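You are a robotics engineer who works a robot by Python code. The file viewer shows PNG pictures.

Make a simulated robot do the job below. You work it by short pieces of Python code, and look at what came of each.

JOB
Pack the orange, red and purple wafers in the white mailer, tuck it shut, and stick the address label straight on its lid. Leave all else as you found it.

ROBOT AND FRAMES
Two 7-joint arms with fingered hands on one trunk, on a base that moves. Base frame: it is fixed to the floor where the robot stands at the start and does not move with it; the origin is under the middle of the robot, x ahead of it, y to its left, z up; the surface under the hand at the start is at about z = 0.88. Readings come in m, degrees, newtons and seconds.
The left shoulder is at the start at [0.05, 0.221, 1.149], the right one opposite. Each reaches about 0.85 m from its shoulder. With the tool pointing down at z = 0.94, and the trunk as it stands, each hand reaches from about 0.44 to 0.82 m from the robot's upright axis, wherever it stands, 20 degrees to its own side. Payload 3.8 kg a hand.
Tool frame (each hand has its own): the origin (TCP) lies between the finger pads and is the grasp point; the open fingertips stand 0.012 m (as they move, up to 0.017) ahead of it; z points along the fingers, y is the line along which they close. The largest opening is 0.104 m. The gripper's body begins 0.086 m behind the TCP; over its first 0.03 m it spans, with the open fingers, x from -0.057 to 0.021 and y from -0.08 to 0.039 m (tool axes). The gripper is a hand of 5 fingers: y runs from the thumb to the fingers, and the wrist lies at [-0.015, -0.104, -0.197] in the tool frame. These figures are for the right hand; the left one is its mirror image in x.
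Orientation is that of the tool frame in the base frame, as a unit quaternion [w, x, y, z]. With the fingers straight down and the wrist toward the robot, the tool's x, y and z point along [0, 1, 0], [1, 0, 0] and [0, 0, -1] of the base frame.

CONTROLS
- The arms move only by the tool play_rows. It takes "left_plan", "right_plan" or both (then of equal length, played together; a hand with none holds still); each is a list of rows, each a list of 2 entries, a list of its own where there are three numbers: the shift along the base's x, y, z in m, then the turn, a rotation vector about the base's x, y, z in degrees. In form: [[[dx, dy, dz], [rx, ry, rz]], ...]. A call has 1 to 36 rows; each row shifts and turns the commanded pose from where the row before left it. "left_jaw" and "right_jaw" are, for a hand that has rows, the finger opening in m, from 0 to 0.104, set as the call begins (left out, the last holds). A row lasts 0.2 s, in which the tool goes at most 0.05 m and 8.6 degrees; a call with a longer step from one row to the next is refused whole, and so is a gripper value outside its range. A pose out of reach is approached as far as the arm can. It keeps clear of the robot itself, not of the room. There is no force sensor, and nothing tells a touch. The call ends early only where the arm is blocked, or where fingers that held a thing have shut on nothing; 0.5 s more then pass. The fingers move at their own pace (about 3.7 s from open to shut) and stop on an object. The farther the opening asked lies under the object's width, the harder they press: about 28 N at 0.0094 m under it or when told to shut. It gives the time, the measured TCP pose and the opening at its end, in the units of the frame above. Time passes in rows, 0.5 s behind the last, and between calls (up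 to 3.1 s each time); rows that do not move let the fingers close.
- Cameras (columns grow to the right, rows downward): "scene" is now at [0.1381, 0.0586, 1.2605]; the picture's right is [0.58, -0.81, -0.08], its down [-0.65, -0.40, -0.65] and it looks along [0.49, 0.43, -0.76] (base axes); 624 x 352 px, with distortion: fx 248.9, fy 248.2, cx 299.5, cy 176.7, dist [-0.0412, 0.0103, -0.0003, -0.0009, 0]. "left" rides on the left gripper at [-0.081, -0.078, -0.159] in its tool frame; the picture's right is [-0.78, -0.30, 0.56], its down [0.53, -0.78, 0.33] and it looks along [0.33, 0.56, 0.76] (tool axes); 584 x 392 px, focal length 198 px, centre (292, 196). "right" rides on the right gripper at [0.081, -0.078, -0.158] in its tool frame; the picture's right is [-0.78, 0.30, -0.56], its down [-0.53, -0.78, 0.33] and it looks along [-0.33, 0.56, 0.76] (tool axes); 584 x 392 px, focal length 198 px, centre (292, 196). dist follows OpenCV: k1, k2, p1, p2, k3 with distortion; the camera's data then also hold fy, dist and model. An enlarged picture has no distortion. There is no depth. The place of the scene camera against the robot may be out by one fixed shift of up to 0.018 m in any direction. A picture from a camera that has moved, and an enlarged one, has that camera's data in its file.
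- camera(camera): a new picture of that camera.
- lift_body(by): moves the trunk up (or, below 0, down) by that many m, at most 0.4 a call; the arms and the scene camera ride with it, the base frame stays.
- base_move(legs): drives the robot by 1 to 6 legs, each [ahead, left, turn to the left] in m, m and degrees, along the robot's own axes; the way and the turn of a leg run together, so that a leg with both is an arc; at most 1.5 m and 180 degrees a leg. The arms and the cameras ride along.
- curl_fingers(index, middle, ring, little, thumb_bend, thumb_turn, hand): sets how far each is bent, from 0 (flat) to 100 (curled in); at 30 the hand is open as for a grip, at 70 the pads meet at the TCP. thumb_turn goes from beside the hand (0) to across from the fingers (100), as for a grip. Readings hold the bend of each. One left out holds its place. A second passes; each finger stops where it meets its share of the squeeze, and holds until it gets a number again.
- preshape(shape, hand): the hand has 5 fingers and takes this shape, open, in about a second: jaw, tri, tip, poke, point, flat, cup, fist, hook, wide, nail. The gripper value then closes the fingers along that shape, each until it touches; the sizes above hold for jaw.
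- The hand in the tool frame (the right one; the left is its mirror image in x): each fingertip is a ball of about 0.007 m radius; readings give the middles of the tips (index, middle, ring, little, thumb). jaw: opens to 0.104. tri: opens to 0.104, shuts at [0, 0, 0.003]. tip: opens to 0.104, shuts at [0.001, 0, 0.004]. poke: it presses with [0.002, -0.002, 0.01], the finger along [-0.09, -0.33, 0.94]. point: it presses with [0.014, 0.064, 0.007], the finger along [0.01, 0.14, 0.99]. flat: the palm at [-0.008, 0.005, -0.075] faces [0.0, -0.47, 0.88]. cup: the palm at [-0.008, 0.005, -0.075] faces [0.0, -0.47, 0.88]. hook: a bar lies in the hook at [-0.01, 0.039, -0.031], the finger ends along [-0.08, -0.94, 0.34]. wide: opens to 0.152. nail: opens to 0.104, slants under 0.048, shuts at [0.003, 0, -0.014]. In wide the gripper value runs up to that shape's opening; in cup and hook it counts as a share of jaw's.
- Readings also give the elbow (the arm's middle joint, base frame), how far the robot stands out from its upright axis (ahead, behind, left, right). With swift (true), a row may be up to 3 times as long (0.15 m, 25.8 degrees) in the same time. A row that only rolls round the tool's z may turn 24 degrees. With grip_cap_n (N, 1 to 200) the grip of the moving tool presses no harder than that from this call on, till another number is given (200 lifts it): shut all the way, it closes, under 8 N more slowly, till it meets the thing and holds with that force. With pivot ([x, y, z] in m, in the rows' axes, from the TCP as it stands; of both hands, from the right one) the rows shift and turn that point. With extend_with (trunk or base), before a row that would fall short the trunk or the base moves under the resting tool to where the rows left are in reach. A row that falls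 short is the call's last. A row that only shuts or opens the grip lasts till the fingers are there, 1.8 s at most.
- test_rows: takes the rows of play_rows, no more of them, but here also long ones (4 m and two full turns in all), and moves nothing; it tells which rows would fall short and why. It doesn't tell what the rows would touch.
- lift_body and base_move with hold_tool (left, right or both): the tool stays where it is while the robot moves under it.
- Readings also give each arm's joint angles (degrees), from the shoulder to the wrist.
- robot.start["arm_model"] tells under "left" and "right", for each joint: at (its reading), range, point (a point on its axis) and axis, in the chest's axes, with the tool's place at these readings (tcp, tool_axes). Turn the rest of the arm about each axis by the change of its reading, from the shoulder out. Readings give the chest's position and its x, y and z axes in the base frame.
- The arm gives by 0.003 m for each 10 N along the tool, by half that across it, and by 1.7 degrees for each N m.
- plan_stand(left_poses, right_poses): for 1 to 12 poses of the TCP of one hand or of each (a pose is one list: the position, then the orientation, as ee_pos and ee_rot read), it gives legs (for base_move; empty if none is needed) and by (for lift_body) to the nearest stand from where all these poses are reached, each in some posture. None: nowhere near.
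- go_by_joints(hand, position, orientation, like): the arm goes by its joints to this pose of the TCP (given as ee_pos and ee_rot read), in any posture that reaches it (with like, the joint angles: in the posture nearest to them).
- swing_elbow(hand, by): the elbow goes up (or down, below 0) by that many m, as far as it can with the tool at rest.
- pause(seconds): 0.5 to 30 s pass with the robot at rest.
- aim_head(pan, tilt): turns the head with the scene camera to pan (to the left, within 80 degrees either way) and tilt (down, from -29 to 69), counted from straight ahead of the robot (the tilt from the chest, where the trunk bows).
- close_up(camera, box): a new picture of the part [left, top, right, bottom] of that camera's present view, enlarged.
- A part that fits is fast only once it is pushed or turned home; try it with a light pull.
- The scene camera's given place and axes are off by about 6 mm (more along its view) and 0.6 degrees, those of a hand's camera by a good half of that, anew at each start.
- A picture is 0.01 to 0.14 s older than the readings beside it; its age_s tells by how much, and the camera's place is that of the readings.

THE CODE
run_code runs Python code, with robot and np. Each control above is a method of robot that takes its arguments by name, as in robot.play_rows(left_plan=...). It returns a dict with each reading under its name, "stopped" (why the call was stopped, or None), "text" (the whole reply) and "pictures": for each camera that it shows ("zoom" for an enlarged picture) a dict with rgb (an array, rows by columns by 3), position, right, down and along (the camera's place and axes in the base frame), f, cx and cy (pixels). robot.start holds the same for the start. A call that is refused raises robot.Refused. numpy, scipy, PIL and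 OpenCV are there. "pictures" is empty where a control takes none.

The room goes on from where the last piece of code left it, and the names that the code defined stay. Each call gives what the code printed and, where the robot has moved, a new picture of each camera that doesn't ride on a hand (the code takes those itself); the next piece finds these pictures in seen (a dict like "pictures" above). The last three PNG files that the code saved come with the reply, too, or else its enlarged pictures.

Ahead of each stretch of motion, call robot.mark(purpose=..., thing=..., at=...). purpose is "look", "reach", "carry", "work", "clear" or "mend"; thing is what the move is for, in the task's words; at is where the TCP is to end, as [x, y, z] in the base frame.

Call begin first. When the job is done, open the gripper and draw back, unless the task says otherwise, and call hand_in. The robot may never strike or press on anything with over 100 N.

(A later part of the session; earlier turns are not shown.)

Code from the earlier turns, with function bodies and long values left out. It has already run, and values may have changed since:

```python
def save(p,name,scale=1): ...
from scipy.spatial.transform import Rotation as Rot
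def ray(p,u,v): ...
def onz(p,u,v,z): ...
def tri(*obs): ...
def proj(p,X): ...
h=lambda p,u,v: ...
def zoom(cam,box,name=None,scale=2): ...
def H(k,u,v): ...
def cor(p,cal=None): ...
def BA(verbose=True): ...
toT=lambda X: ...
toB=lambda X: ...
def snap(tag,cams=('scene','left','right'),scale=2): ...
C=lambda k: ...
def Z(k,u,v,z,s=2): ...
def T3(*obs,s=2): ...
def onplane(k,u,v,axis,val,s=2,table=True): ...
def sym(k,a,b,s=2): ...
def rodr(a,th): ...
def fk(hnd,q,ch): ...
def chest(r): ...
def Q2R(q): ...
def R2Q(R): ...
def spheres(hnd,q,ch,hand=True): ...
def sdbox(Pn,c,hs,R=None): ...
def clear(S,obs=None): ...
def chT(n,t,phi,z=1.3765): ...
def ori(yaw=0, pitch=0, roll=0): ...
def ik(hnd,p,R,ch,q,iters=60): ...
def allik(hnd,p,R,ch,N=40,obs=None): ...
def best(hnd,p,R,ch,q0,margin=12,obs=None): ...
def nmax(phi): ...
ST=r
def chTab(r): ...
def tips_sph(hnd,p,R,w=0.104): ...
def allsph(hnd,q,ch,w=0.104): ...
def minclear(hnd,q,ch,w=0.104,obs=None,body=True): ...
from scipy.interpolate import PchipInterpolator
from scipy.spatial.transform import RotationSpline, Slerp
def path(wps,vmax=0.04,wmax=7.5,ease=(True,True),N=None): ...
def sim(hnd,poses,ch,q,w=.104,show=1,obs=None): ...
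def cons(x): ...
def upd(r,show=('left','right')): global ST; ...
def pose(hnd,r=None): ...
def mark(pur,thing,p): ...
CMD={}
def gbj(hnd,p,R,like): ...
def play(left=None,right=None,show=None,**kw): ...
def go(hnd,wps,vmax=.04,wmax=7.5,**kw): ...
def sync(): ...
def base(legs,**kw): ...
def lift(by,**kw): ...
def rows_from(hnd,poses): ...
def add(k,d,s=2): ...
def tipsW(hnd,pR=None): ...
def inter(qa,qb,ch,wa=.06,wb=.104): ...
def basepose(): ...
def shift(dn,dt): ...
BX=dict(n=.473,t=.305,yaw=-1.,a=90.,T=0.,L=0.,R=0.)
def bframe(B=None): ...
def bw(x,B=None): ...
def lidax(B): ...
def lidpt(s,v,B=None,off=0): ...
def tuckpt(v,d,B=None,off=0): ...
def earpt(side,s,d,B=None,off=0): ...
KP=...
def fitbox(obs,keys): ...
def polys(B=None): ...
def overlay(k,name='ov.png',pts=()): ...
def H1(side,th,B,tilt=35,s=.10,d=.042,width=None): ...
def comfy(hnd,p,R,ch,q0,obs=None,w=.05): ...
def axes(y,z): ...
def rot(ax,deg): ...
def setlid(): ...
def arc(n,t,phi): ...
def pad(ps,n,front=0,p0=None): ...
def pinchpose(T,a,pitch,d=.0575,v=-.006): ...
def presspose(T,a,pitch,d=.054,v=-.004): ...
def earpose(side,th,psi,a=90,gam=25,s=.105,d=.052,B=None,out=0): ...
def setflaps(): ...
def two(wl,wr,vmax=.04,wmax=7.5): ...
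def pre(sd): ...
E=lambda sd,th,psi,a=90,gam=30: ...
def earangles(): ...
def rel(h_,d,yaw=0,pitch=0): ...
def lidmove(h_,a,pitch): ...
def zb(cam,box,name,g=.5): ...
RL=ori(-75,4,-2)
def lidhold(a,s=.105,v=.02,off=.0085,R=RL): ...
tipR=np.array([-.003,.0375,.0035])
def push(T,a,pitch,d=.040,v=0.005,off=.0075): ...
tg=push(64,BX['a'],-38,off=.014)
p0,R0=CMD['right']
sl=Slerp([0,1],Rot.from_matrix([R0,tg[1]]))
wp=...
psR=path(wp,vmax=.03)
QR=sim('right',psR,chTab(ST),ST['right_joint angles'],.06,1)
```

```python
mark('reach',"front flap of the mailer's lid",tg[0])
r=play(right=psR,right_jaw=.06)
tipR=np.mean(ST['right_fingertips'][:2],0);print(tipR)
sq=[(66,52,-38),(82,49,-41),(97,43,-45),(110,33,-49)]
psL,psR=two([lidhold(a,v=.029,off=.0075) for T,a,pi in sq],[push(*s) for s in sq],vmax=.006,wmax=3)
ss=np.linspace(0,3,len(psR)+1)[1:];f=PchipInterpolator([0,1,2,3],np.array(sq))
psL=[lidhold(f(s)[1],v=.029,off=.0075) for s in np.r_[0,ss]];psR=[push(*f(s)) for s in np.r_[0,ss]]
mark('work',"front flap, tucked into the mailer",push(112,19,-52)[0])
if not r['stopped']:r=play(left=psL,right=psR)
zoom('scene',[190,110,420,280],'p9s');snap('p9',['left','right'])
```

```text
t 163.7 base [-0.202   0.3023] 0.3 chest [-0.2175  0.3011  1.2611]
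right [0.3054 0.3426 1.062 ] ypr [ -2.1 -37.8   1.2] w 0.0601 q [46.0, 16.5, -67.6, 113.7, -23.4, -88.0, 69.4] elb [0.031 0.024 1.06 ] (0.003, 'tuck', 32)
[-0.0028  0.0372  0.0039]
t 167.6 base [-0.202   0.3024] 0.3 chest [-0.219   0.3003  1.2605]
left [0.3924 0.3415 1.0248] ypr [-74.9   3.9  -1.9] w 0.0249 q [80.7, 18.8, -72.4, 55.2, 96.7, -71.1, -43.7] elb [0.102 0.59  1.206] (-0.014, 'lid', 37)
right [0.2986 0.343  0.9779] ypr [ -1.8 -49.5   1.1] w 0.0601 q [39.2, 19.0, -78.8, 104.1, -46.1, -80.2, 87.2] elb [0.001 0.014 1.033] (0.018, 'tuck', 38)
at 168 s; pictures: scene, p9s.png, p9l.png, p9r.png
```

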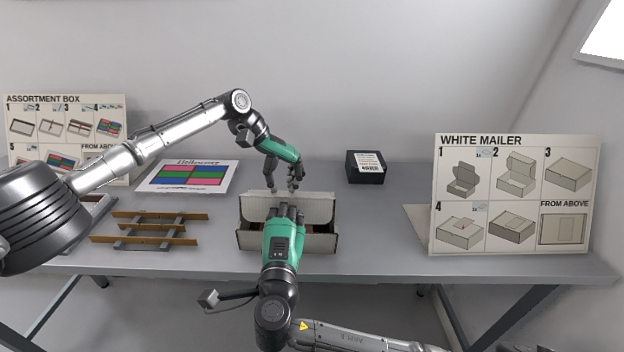

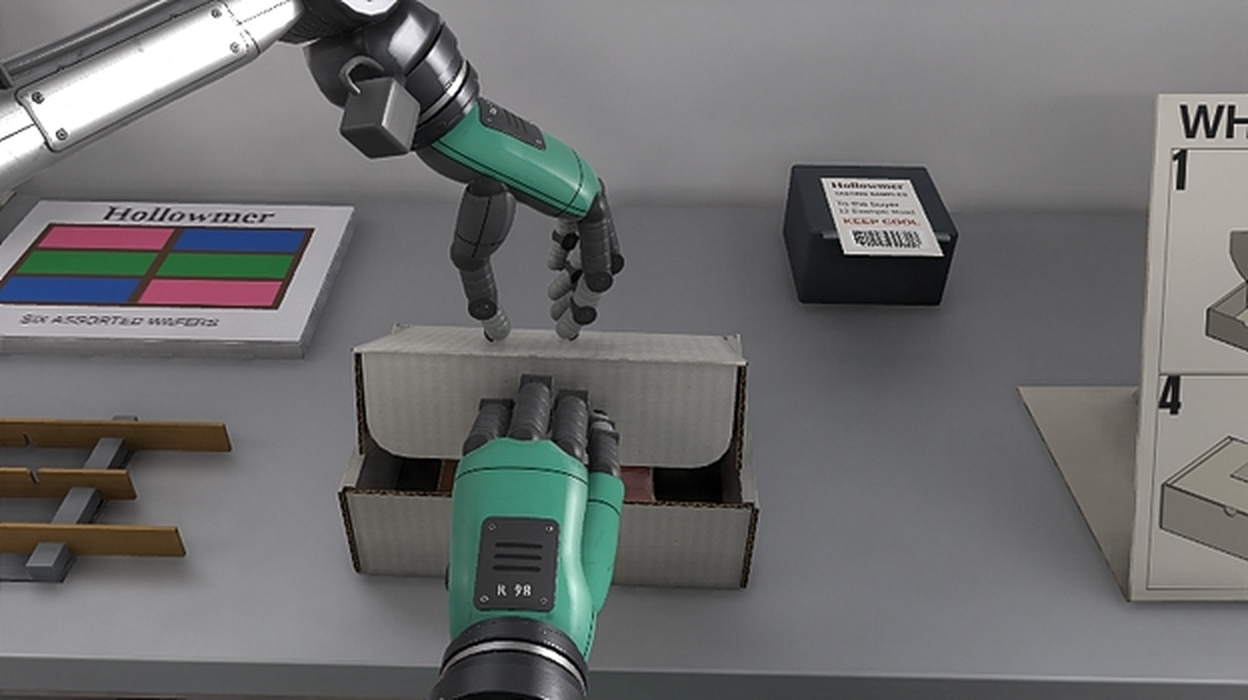

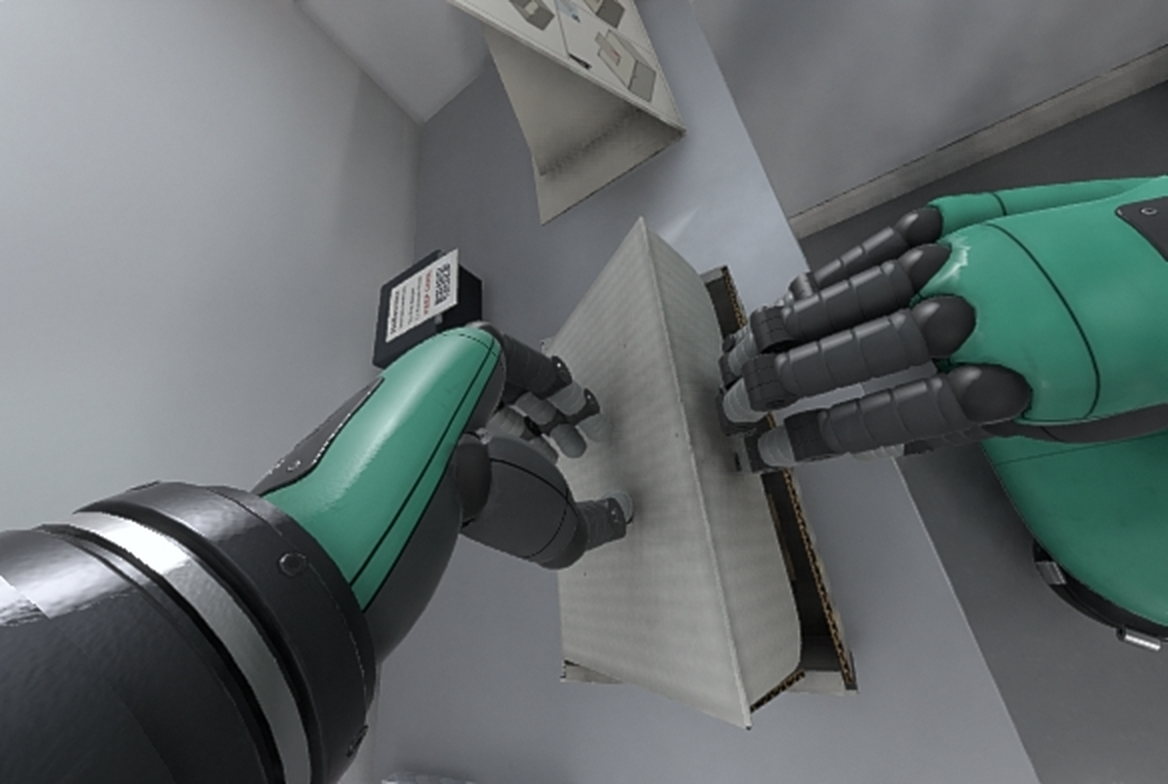

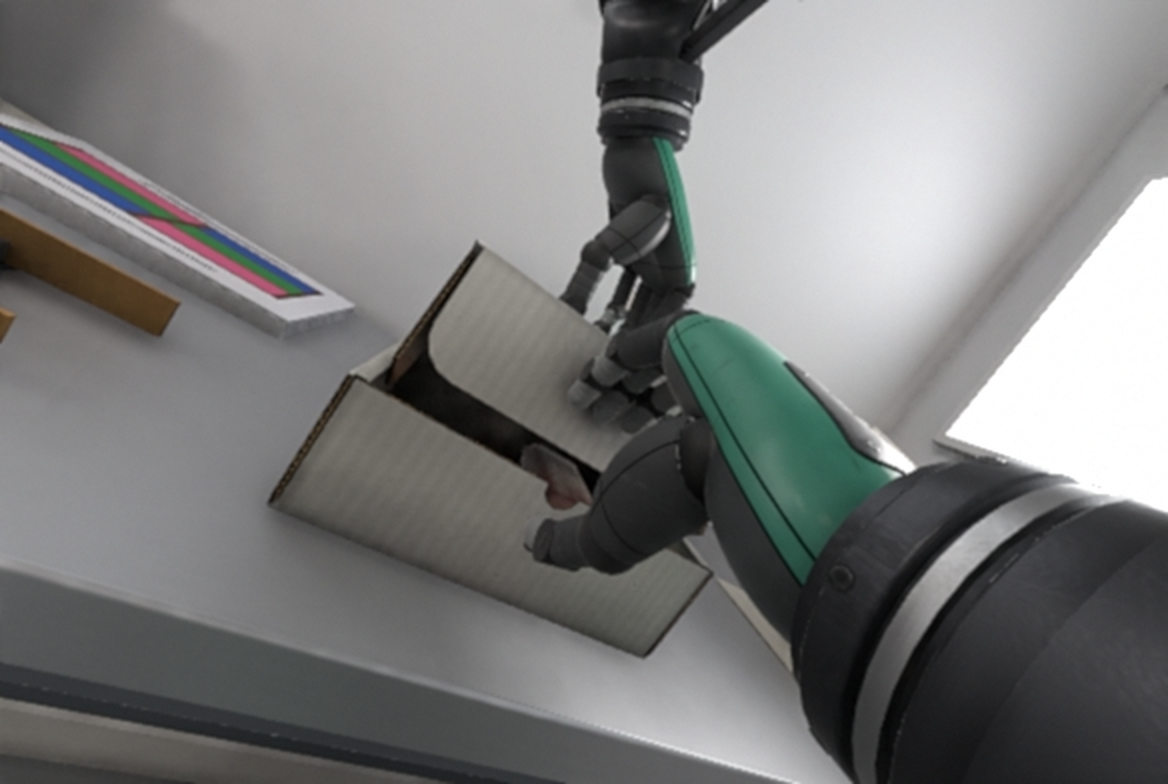

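```python
Bold=dict(BX)
fitbox({'p9s':dict(FLt=(337,490),FLb=(356,574),FRt=(760,506),FRb=(746,588),lidL=(353,349),lidR=(748,362),edge=(430,458),edge2=(680,467)),'p9l':dict(edge=(785,560))},['n','t','yaw','a','T'])
print('tip radius',np.linalg.norm((KP['tuckM'](BX)-bframe()[0])),KP['tuckM'](BX))
Bnew=dict(BX);BX.update(Bold)
sq=[(110,a,-49-(33-a)*.2) for a in (31.5,29.5,27,24.5,22.5,21)]
psL=[lidhold(a,v=.029,off=.0075) for T,a,pi in sq];psR=[push(*s) for s in sq]
print(tipsW('right',psR[-1]))
if np.linalg.norm((KP['tuckM'](Bnew)-bframe(Bnew)[0]))<.145:r=play(left=psL,right=psR)
zoom('scene',[190,110,420,280],'q1s');snap('q1',['left','right'])
```

```text
{'n': 0.4696, 't': 0.3318, 'yaw': -1.4, 'a': 32.8, 'T': 113.8, 'L': 85.0, 'R': 92.0} res mm [1.3 1.4 0.9 0.6 0.6 1.1 1.1 1.1 1.5]
tip radius 0.13657000352391707 [0.3337 0.3351 0.9737]
[[0.3229 0.3497 0.9727]
 [0.3237 0.3319 0.9737]
 [0.3204 0.3164 0.9753]
 [0.3113 0.3006 0.9853]
 [0.2756 0.3445 0.9152]]
t 169.3 base [-0.202   0.3024] 0.3 chest [-0.2186  0.3002  1.2615]
left [0.3755 0.384  1.0081] ypr [-74.7   3.7  -2. ] w 0.0257 q [76.9, 27.6, -70.9, 64.5, 96.4, -70.8, -43.8] elb [0.087 0.635 1.197] (-0.022, 'tuck', 30)
right [0.296  0.3435 0.9463] ypr [ -1.7 -51.7   1.1] w 0.0601 q [37.6, 18.5, -81.9, 98.9, -51.7, -79.2, 93.7] elb [-0.008  0.017  1.027] (0.004, 'box', 32)
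at 169 s; pictures: scene, q1s.png, q1l.png, q1r.png
```

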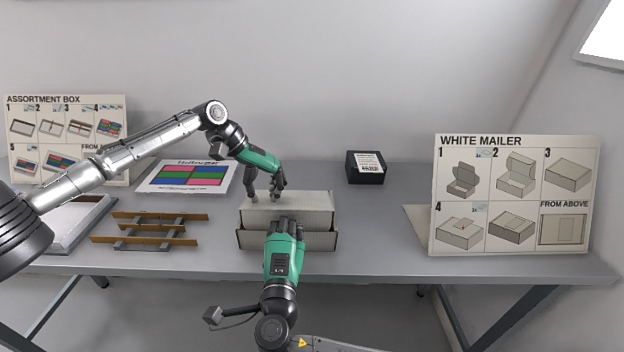

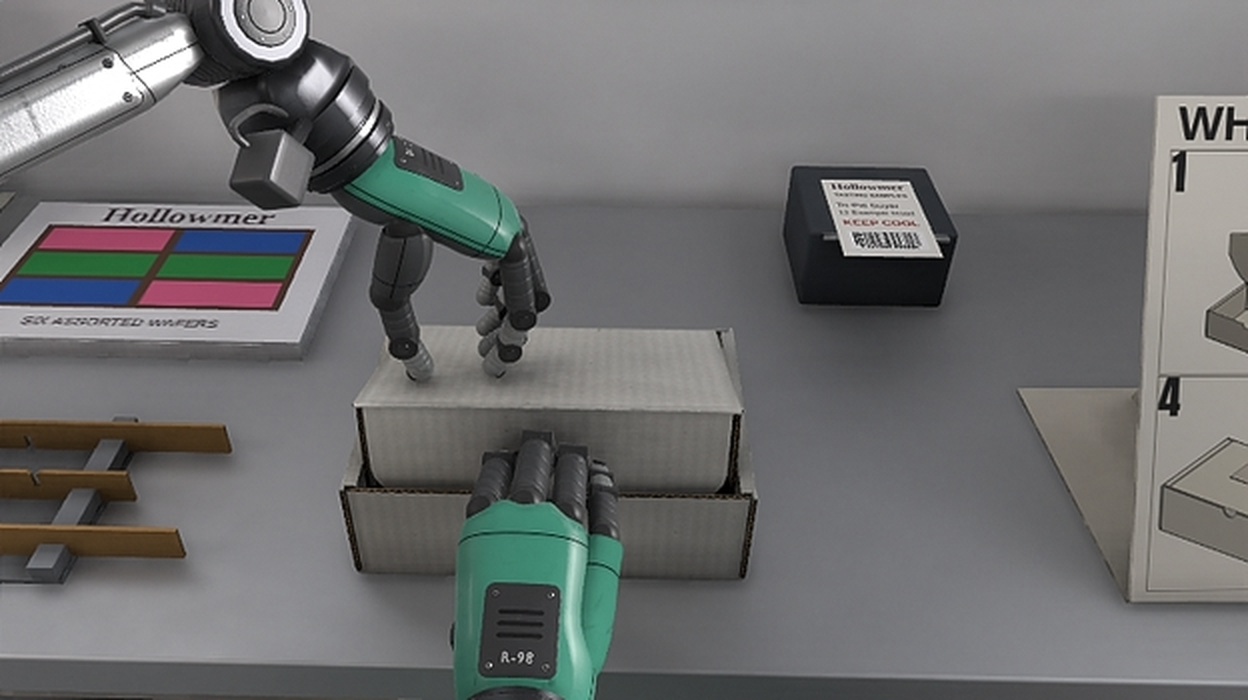

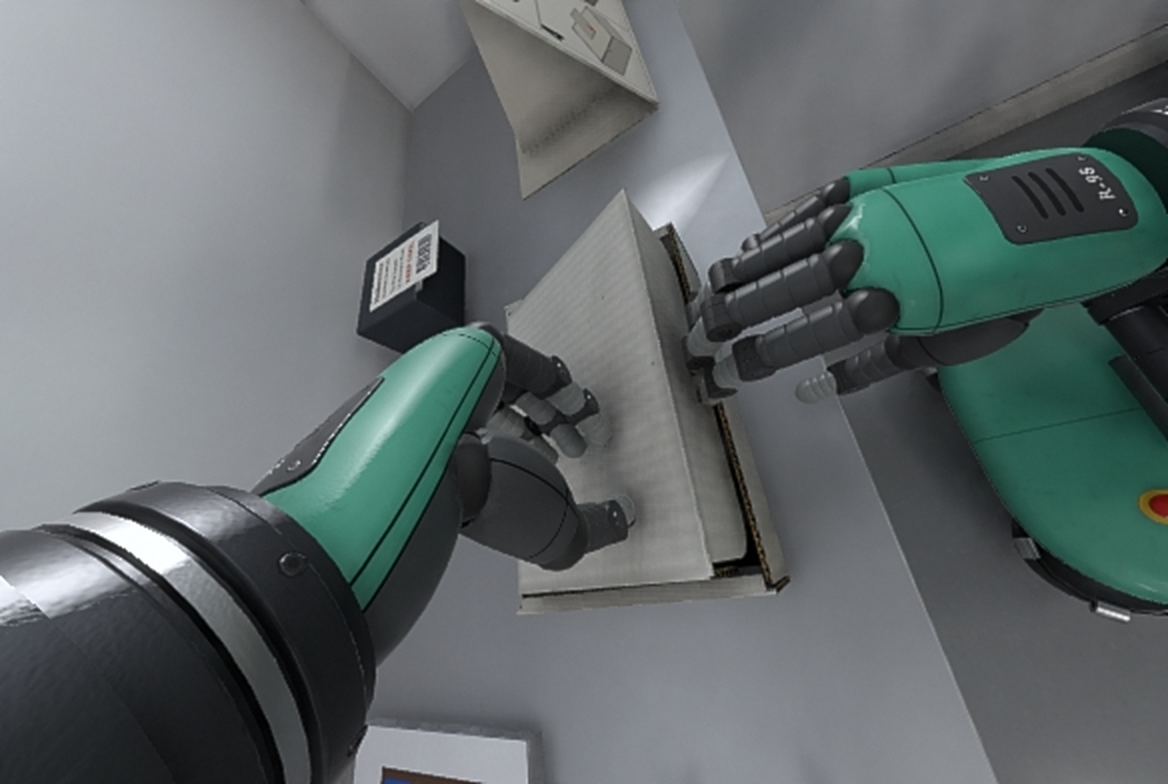

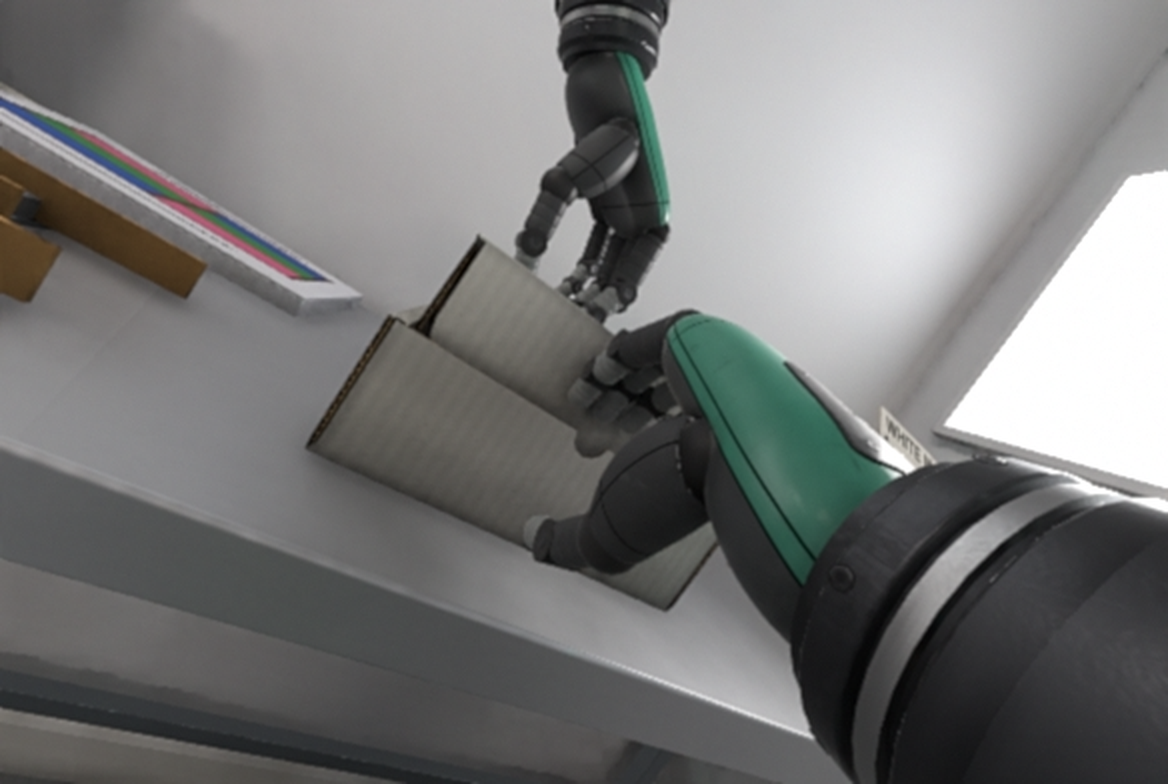

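```python
fitbox({'q1s':dict(FLt=(338,488),FLb=(357,572),FRt=(758,496),FRb=(744,578),lidL=(354,405),lidR=(743,412))},['n','t','yaw','a'])
def lidhold(a,s=.105,v=.029,off=.0085,R=RL,i=0):
    return lidpt(s,v,dict(BX,a=a),off)-R@np.array(ST['left_fingertips'][i]),R
c=(tipsW('left',CMD['left'])[0]-bframe()[0])@bframe()[1];es,ei=lidax(BX);s0,v0=c@es,c[1];print(s0,v0,-c@ei)
psL=[CMD['left']]*2+[lidhold(a,s0,v0,.008) for a in (19.5,17,14,11,8,5,2.5,1,0)]
psR=path([CMD['right'],rel('right',[-.03,-.01,.012]),rel('right',[-.04,-.03,.03])],N=len(psL))
psR=path([CMD['right'],rel('right',[-.04,-.02,.025])],N=5);psR=pad(psR,len(psL))
mark('work',"mailer's lid, pressed home",psL[-1][0])
r=play(left=psL,right=psR)
zoom('scene',[215,150,365,265],'q2s');snap('q2',['left','right']);print(tipsW('left'),CMD['left'][0],ST['left_bend'])
```

```text
{'n': 0.4747, 't': 0.3359, 'yaw': 0.1, 'a': 20.5, 'T': 64.0, 'L': 85.0, 'R': 92.0} res mm [1.6 1.1 1.  0.8 0.3 1. ]
0.107673818468839 0.027180878431014195 0.007456919585476129
t 171.8 base [-0.2021  0.3024] 0.3 chest [-0.2182  0.3009  1.2622]
left [0.3673 0.3832 0.973 ] ypr [-74.8   3.6  -2.2] w 0.0248 q [73.9, 28.7, -73.1, 66.0, 96.4, -66.8, -44.6] elb [0.081 0.636 1.184] (-0.032, 'lid', 28)
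right [0.2544 0.3239 0.9715] ypr [ -1.7 -51.4   1. ] w 0.0603 q [34.9, 24.1, -82.1, 111.2, -52.7, -83.6, 88.9] elb [-0.023 -0.012  1.029] (0.044, 'box', 32)
[[0.3673 0.3625 0.9678]
 [0.3832 0.3671 0.9682]
 [0.399  0.3702 0.9707]
 [0.414  0.3722 0.9815]
 [0.362  0.4027 0.9715]] [0.3671 0.3834 0.9733] [60.0, 60.0, 60.0, 60.0, 60.0, 100.0]
at 172 s; pictures: scene, q2s.png, q2l.png, q2r.png
```

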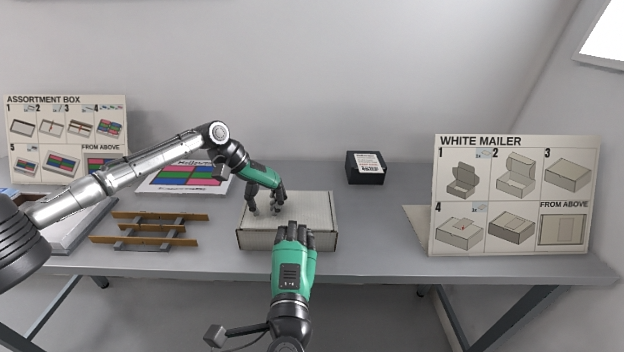

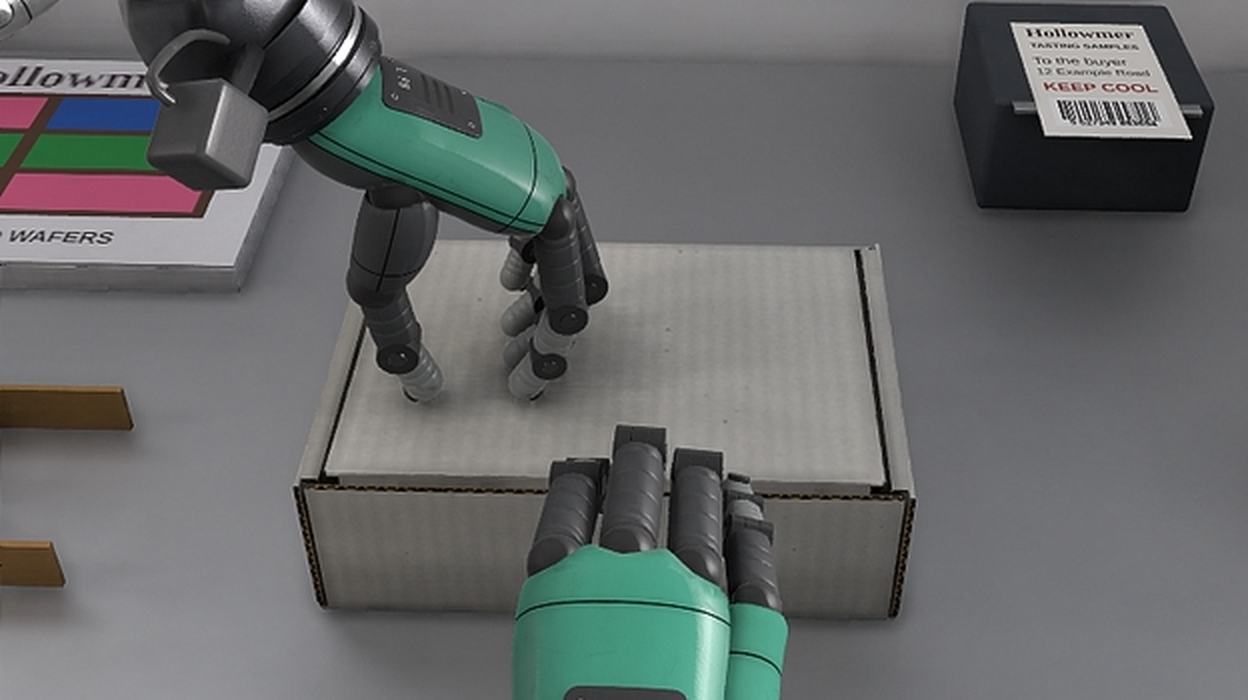

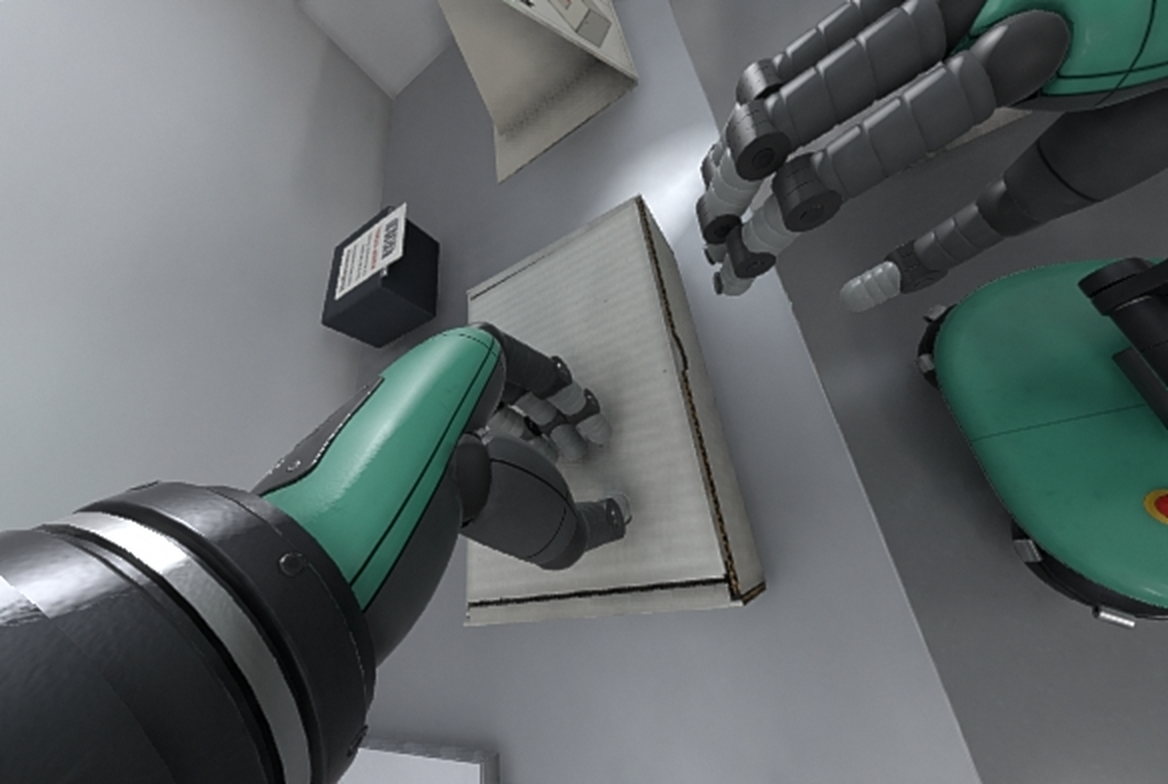

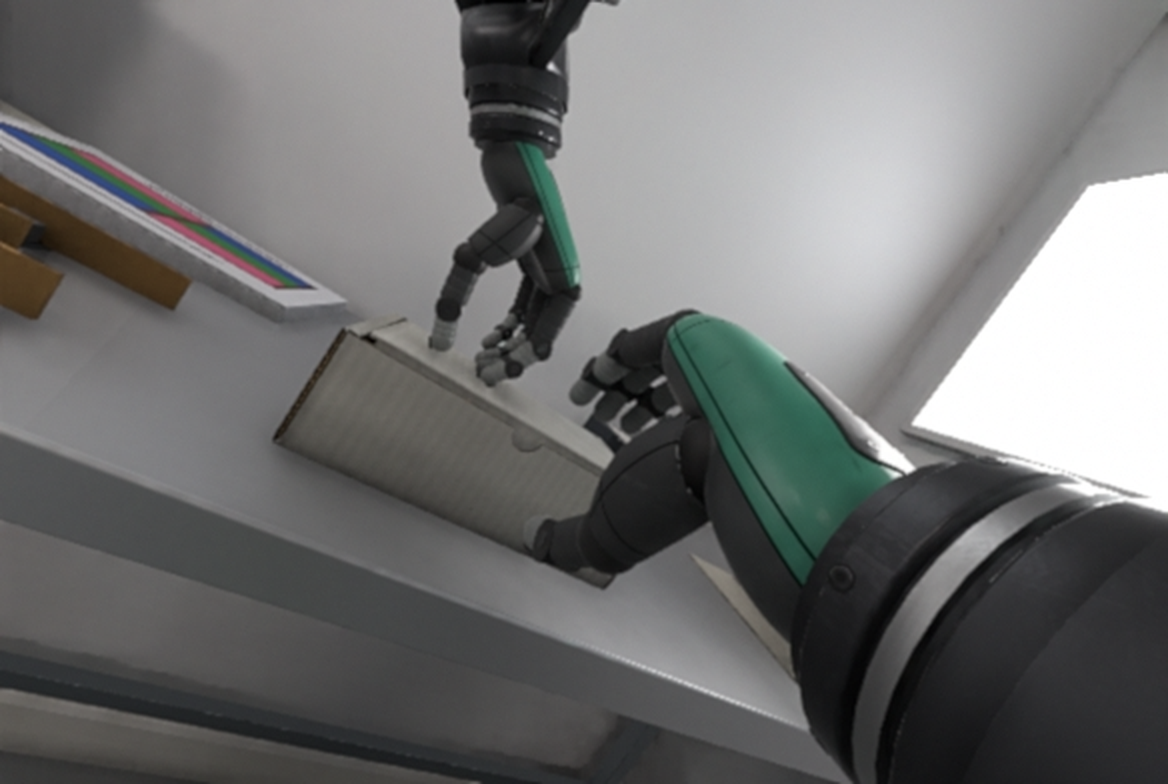

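```python
r=play(left=[rel('left',[0,0,-.0015]),rel('left',[0,0,-.003]),rel('left',[0,0,-.003])])
print(CMD['left'][0],ST['left_bend'])
zoom('scene',[228,180,348,260],'q3s')
mark('clear',"mailer's lid",CMD['left'][0]+[.02,.03,.05])
r=go('left',[rel('left',[0,0,.012]),rel('left',[.02,.03,.055])],vmax=.015)
zoom('scene',[228,180,348,260],'q4s');snap('q4',['left']);zoom('right',[130,140,320,300],'q4r');
```

```text
t 172.7 base [-0.202   0.3024] 0.3 chest [-0.2182  0.301   1.2621]
left [0.3663 0.3817 0.9707] ypr [-74.8   3.7  -2. ] w 0.0262 q [73.6, 28.7, -73.1, 66.1, 96.2, -66.5, -44.8] elb [0.077 0.638 1.182] (-0.031, 'tuck', 26)
[0.3671 0.3834 0.9703] [60.0, 60.0, 60.0, 60.0, 60.0, 100.0]
t 174.4 base [-0.202   0.3024] 0.3 chest [-0.2178  0.301   1.2621]
left [0.3869 0.412  1.0238] ypr [-74.8   3.7  -2.1] w 0.0262 q [78.4, 28.7, -69.7, 60.9, 98.3, -73.8, -47.8] elb [0.082 0.641 1.204] (-0.009, 'lid', 37)
at 174 s; pictures: scene, q4s.png, q4l.png, q4r.png
```

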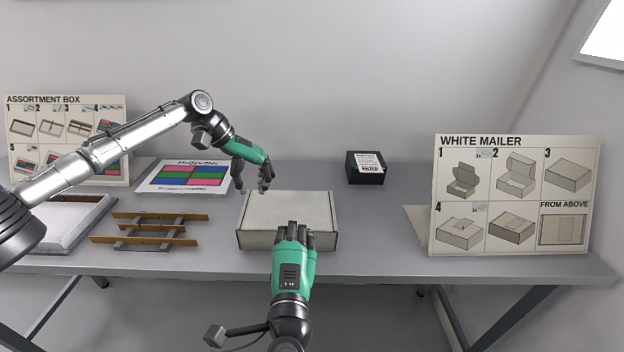

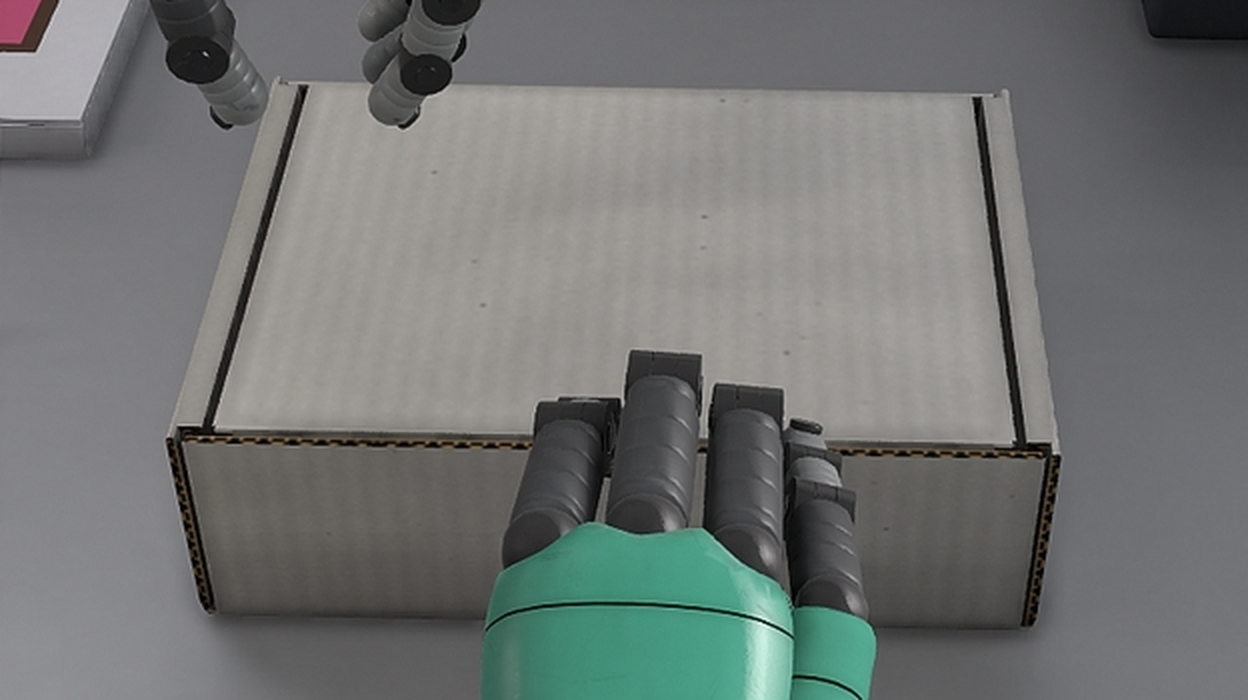

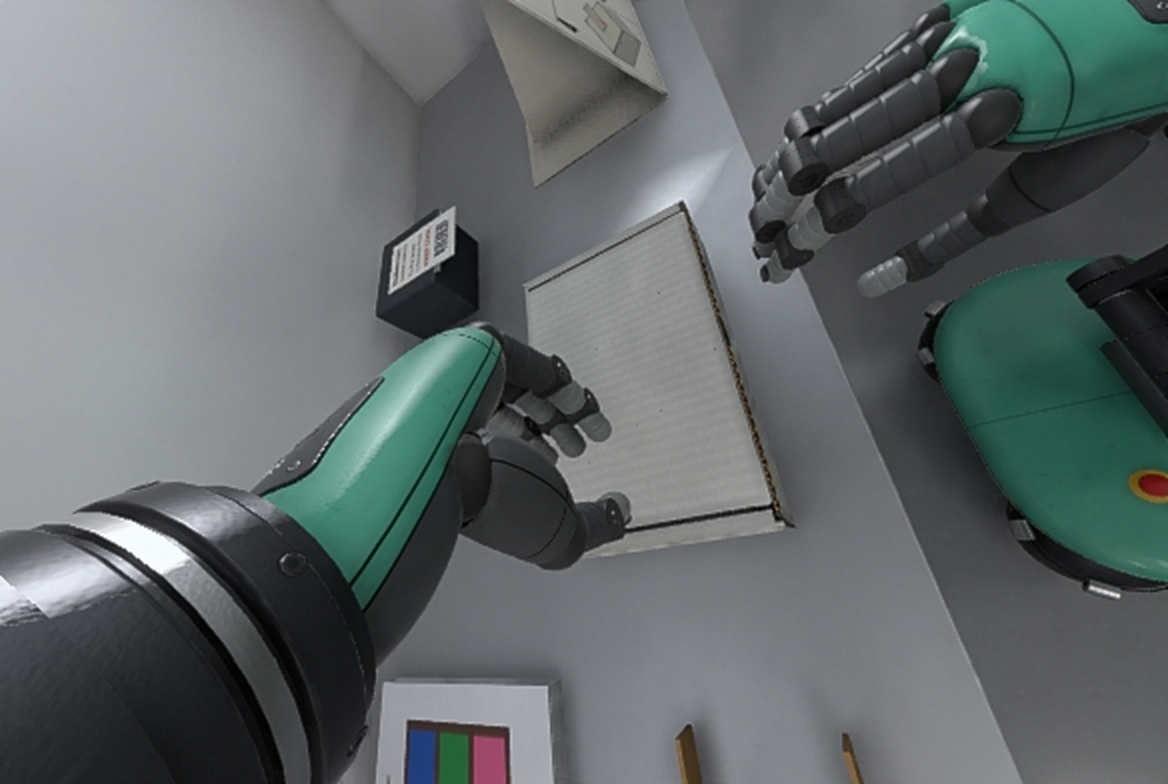

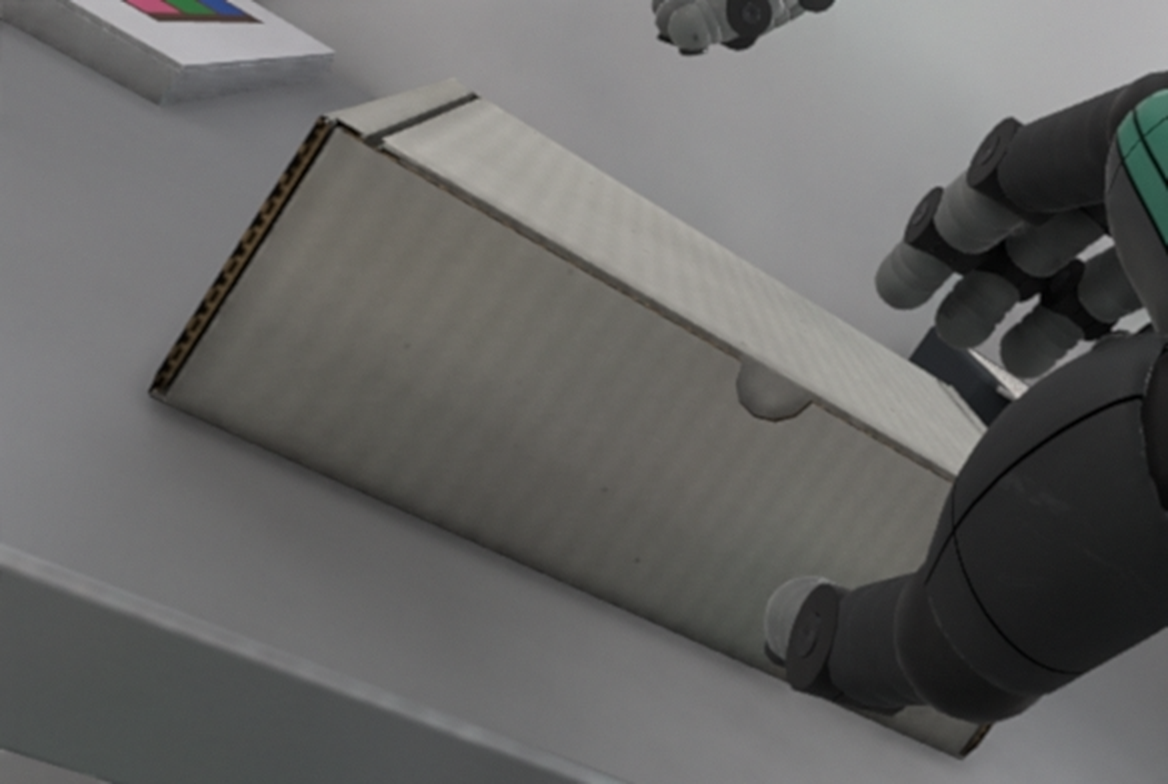

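```python
BX.update(a=0.,T=90.,L=88.,R=88.)
fitbox({'q4s':dict(FLt=(165,440),FRt=(1062,459),FLb=(205,613),FRb=(1032,628),BLt=(277,78),BRt=(1008,89))},['n','t','yaw']);setflaps()
add('ll',dict(pl1=(273,305),pl2=(285,317),pr1=(443,159),pr2=(455,169)),1)
add('lr',dict(pl1=(161,216),pl2=(155,233),pr1=(381,297),pr2=(377,312)),1)
add('dlr',dict(pl1=(190,511),pl2=(172,547),pr1=(851,590),pr2=(839,624)))
add('q2s',dict(labBL=(1010,22),labBR=(1143,25),labFL=(1045,136),labFR=(1191,138)))
X=BA(False)
for n in ['pl1','pl2','pr1','pr2','labFL','labFR','labBL','labBR']:print(n,toT(X[n]))
RG=ori(0,-64,0)
GP=np.array([.5835,.086,.958])-RG@[0,0,.0035]
wp=[CMD['right'],(np.array([.275,.19,1.0]),ori(0,-55,0)),(np.array([.37,.095,.995]),ori(0,-60,0)),(GP+[-.035,0,.004],RG)]
psR=path(wp,vmax=.035)
QR=sim('right',psR+[(GP,RG)],chTab(ST),ST['right_joint angles'],.03,1);print(min(inter(ST['left_joint angles'],q,chTab(ST),.026,.03) for q in QR))
print([minclear('right',q,chTab(ST),.03,['card','table'],False) for q in QR[-4:]])
```

```text
{'n': 0.4738, 't': 0.3354, 'yaw': -0.1, 'a': 0.0, 'T': 90.0, 'L': 88.0, 'R': 88.0} res mm [0.5 0.6 1.2 0.9 1.4 2.3]
scene [-0.0019  0.0003 -0.0002] [-0.0471  0.0035 -0.6837]
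left [-0.0105  0.0014 -0.0024] [ 0.3987 -0.2189  0.4935]
right [ 0.0018 -0.0028 -0.0068] [-0.4604 -0.2872  0.3276]
pl1 [0.6041 0.1331 0.9586]
pl2 [0.5978 0.1332 0.9535]
pr1 [0.6038 0.0328 0.9581]
pr2 [0.5976 0.0323 0.9532]
labFL [0.5728 0.121  0.9574]
labFR [0.5725 0.0446 0.9575]
labBL [0.6864 0.1204 0.96  ]
labBR [0.6858 0.0442 0.9602]
0 [0.258 0.309 0.976] [ 35.  27. -82. 113. -52. -83.  89.] 0.0 (0.046, 'box', 32) [-0.02 -0.03  1.03]
1 [0.259 0.283 0.984] [ 35.  33. -81. 117. -52. -82.  90.] 0.0 (0.05, 'box', 32) [-0.03 -0.05  1.04]
2 [0.263 0.25  0.992] [ 35.  39. -80. 121. -51. -80.  92.] 0.0 (0.053, 'box', 32) [-0.04 -0.08  1.06]
3 [0.269 0.216 0.998] [ 36.  46. -79. 124. -51. -77.  95.] 0.0 (0.055, 'box', 32) [-0.05 -0.11  1.08]
4 [0.277 0.183 1.   ] [ 36.  52. -78. 125. -52. -73.  99.] 0.0 (0.056, 'box', 35) [-0.06 -0.13  1.1 ]
5 [0.294 0.153 0.999] [ 36.  57. -77. 123. -53. -69. 104.] 0.0 (0.066, 'box', 35) [-0.07 -0.15  1.11]
6 [0.316 0.127 0.998] [ 37.  59. -76. 119. -54. -65. 109.] 0.0 (0.08, 'table', 35) [-0.07 -0.15  1.12]
7 [0.343 0.106 0.997] [ 39.  59. -75. 114. -55. -61. 114.] 0.0 (0.075, 'card', 34) [-0.07 -0.16  1.13]
8 [0.375 0.094 0.995] [ 41.  57. -74. 107. -56. -58. 117.] 0.0 (0.054, 'card', 34) [-0.05 -0.15  1.12]
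9 [0.409 0.091 0.991] [ 43.  53. -74.  99. -58. -54. 120.] 0.0 (0.048, 'card', 38) [-0.04 -0.13  1.11]
10 [0.443 0.089 0.985] [ 45.  48. -73.  90. -61. -51. 124.] 0.0 (0.041, 'card', 29) [-0.02 -0.12  1.11]
11 [0.476 0.087 0.979] [ 48.  42. -74.  79. -65. -48. 129.] 0.0 (0.024, 'box', 27) [-0.   -0.09  1.1 ]
12 [0.51  0.086 0.971] [ 51.  36. -74.  67. -69. -45. 135.] 0.0 (0.015, 'box', 27) [ 0.02 -0.07  1.1 ]
13 [0.534 0.086 0.966] [ 53.  31. -75.  57. -74. -43. 141.] 0.0 (0.014, 'box', 27) [ 0.03 -0.04  1.1 ]
14 [0.545 0.086 0.964] [ 55.  28. -76.  52. -76. -43. 145.] 0.0 (0.014, 'box', 27) [ 0.04 -0.03  1.1 ]
15 [0.58  0.086 0.96 ] [ 60.  16. -81.  28. -85. -40. 161.] 0.0 (0.014, 'box', 27) [0.07 0.03 1.11]
0.122
[(0.028, 'table', 22), (0.023, 'table', 22), (0.02, 'table', 22), (0.02, 'table', 22)]
at 174 s; pictures: none, as the robot has not moved
```

```python
print(pose('left'),pose('right'))
print(CMD)
snap('r1',['scene','right','left'])
```

```text
(array([0.3869, 0.412 , 1.0238]), array([[ 0.9638,  0.2614, -0.0531],
       [ 0.2641, -0.963 ,  0.0529],
       [-0.0373, -0.065 , -0.9972]])) (array([0.2547, 0.3239, 0.9712]), array([[ 0.0169,  0.6264,  0.7793],
       [ 0.9998, -0.0198, -0.0058],
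       [ 0.0118,  0.7793, -0.6266]]))
{'right': (array([0.2575, 0.3241, 0.9719]), array([[ 0.0185,  0.6236,  0.7816],
       [ 0.9998, -0.02  , -0.0077],
       [ 0.0109,  0.7815, -0.6238]])), 'left': (array([0.3871, 0.4134, 1.0253]), array([[ 0.9647,  0.2582, -0.0518],
       [ 0.261 , -0.9636,  0.0583],
       [-0.0348, -0.0698, -0.997 ]]))}
at 174 s; pictures: r1s.png, r1r.png, r1l.png
```

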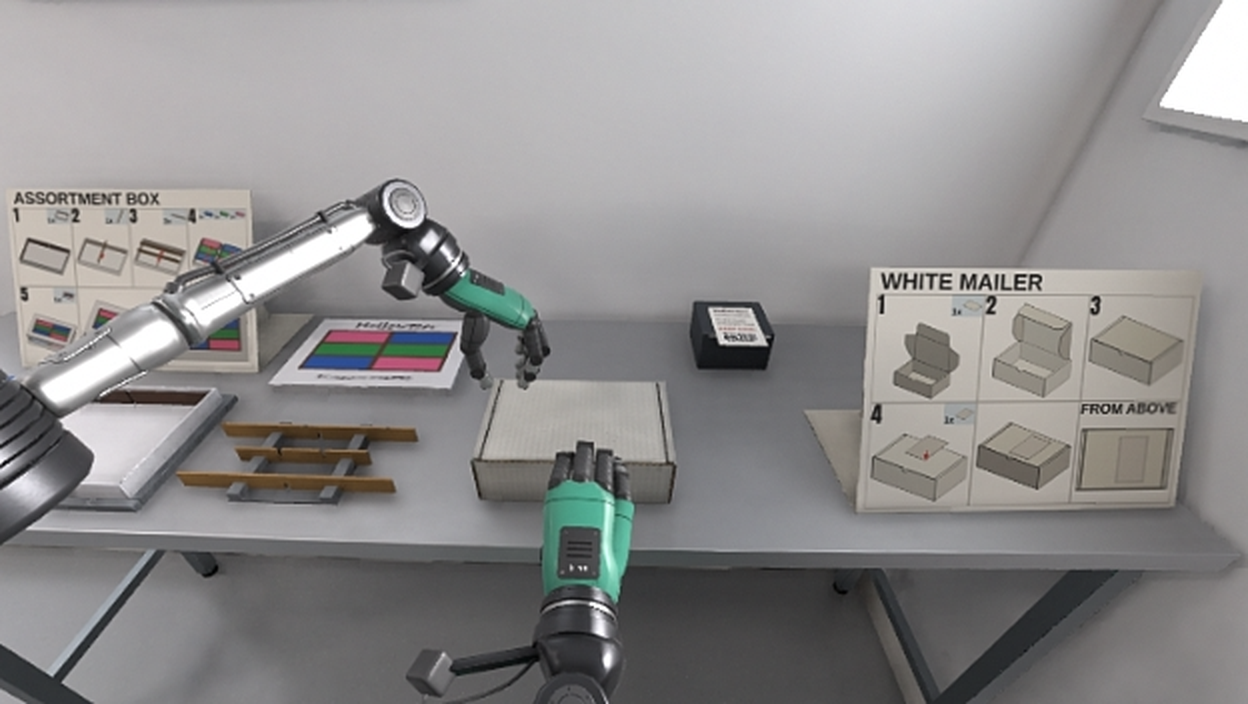

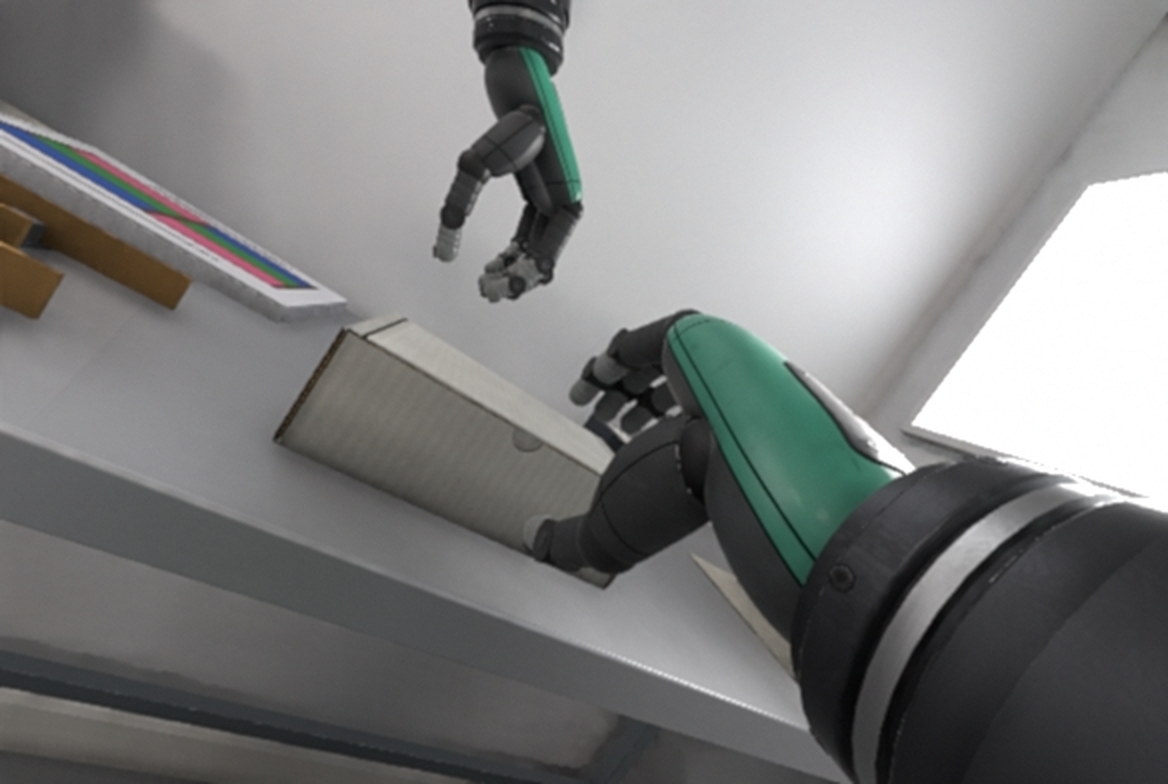

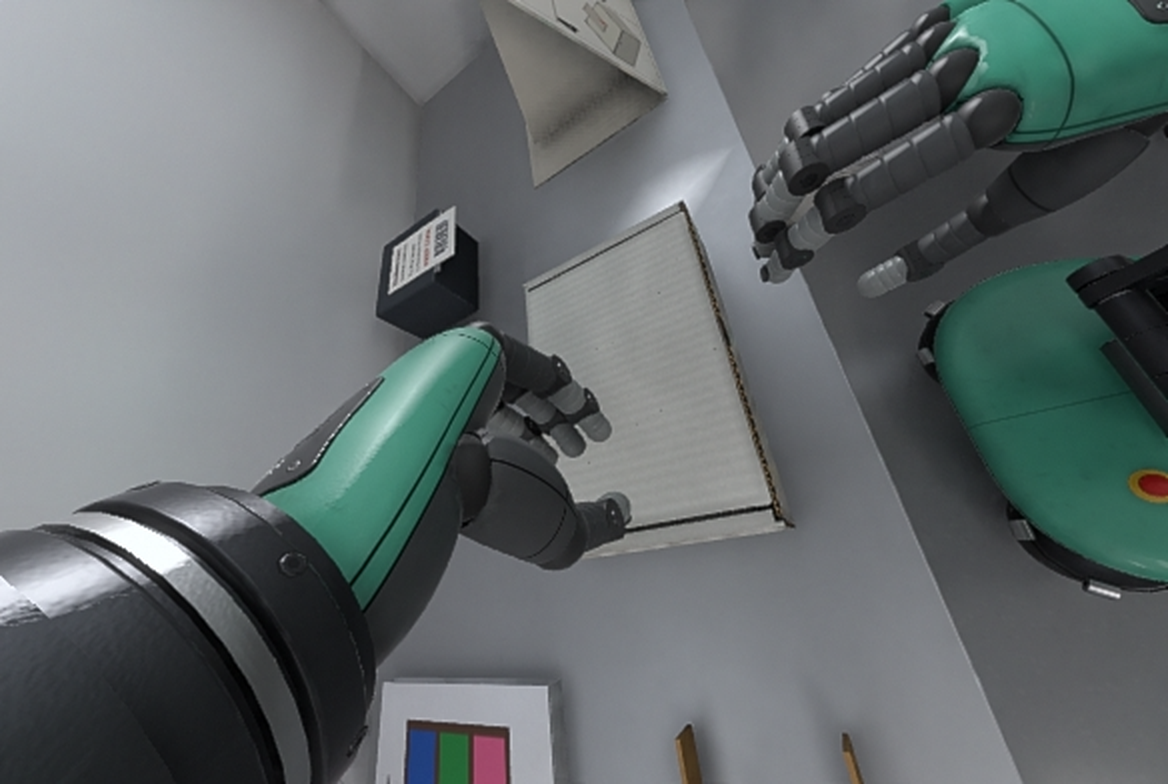

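```python
zb('scene',[425,190,600,262],'r2card',.8)
zb('scene',[335,140,400,190],'r2lab',.6)
zb('left',[175,90,255,180],'r2labL',.6)
print(RG.round(3),GP.round(4))
for p,R in psR: print(p.round(3))
r=robot.test_rows(right_plan=rows_from('right',psR+[(GP,RG)]))
print(r['text'])
print(ST['right_fingertips'])
```

```text
[[ 0.     0.438  0.899]
 [ 1.     0.     0.   ]
 [ 0.     0.899 -0.438]] [0.5804 0.086  0.9595]
[0.258 0.309 0.976]
[0.259 0.283 0.984]
[0.263 0.25  0.992]
[0.269 0.216 0.998]
[0.277 0.183 1.   ]
[0.294 0.153 0.999]
[0.316 0.127 0.998]
[0.343 0.106 0.997]
[0.375 0.094 0.995]
[0.409 0.091 0.991]
[0.443 0.089 0.985]
[0.476 0.087 0.979]
[0.51  0.086 0.971]
[0.534 0.086 0.966]
[0.545 0.086 0.964]
every row is in reach
right fingertips at the last pose, as now bent (base frame): [[0.563, 0.223, 0.99], [0.567, 0.207, 0.99], [0.567, 0.19, 0.992], [0.561, 0.173, 1.0], [0.532, 0.21, 0.923]]
[[0.0062, 0.0371, 0.0037], [-0.0114, 0.0375, 0.0039], [-0.027, 0.037, 0.0004], [-0.0428, 0.0395, -0.0128], [-0.0004, -0.0384, 0.0027]]
at 174 s; pictures: scene, r2card.png, r2lab.png, r2labL.png
```

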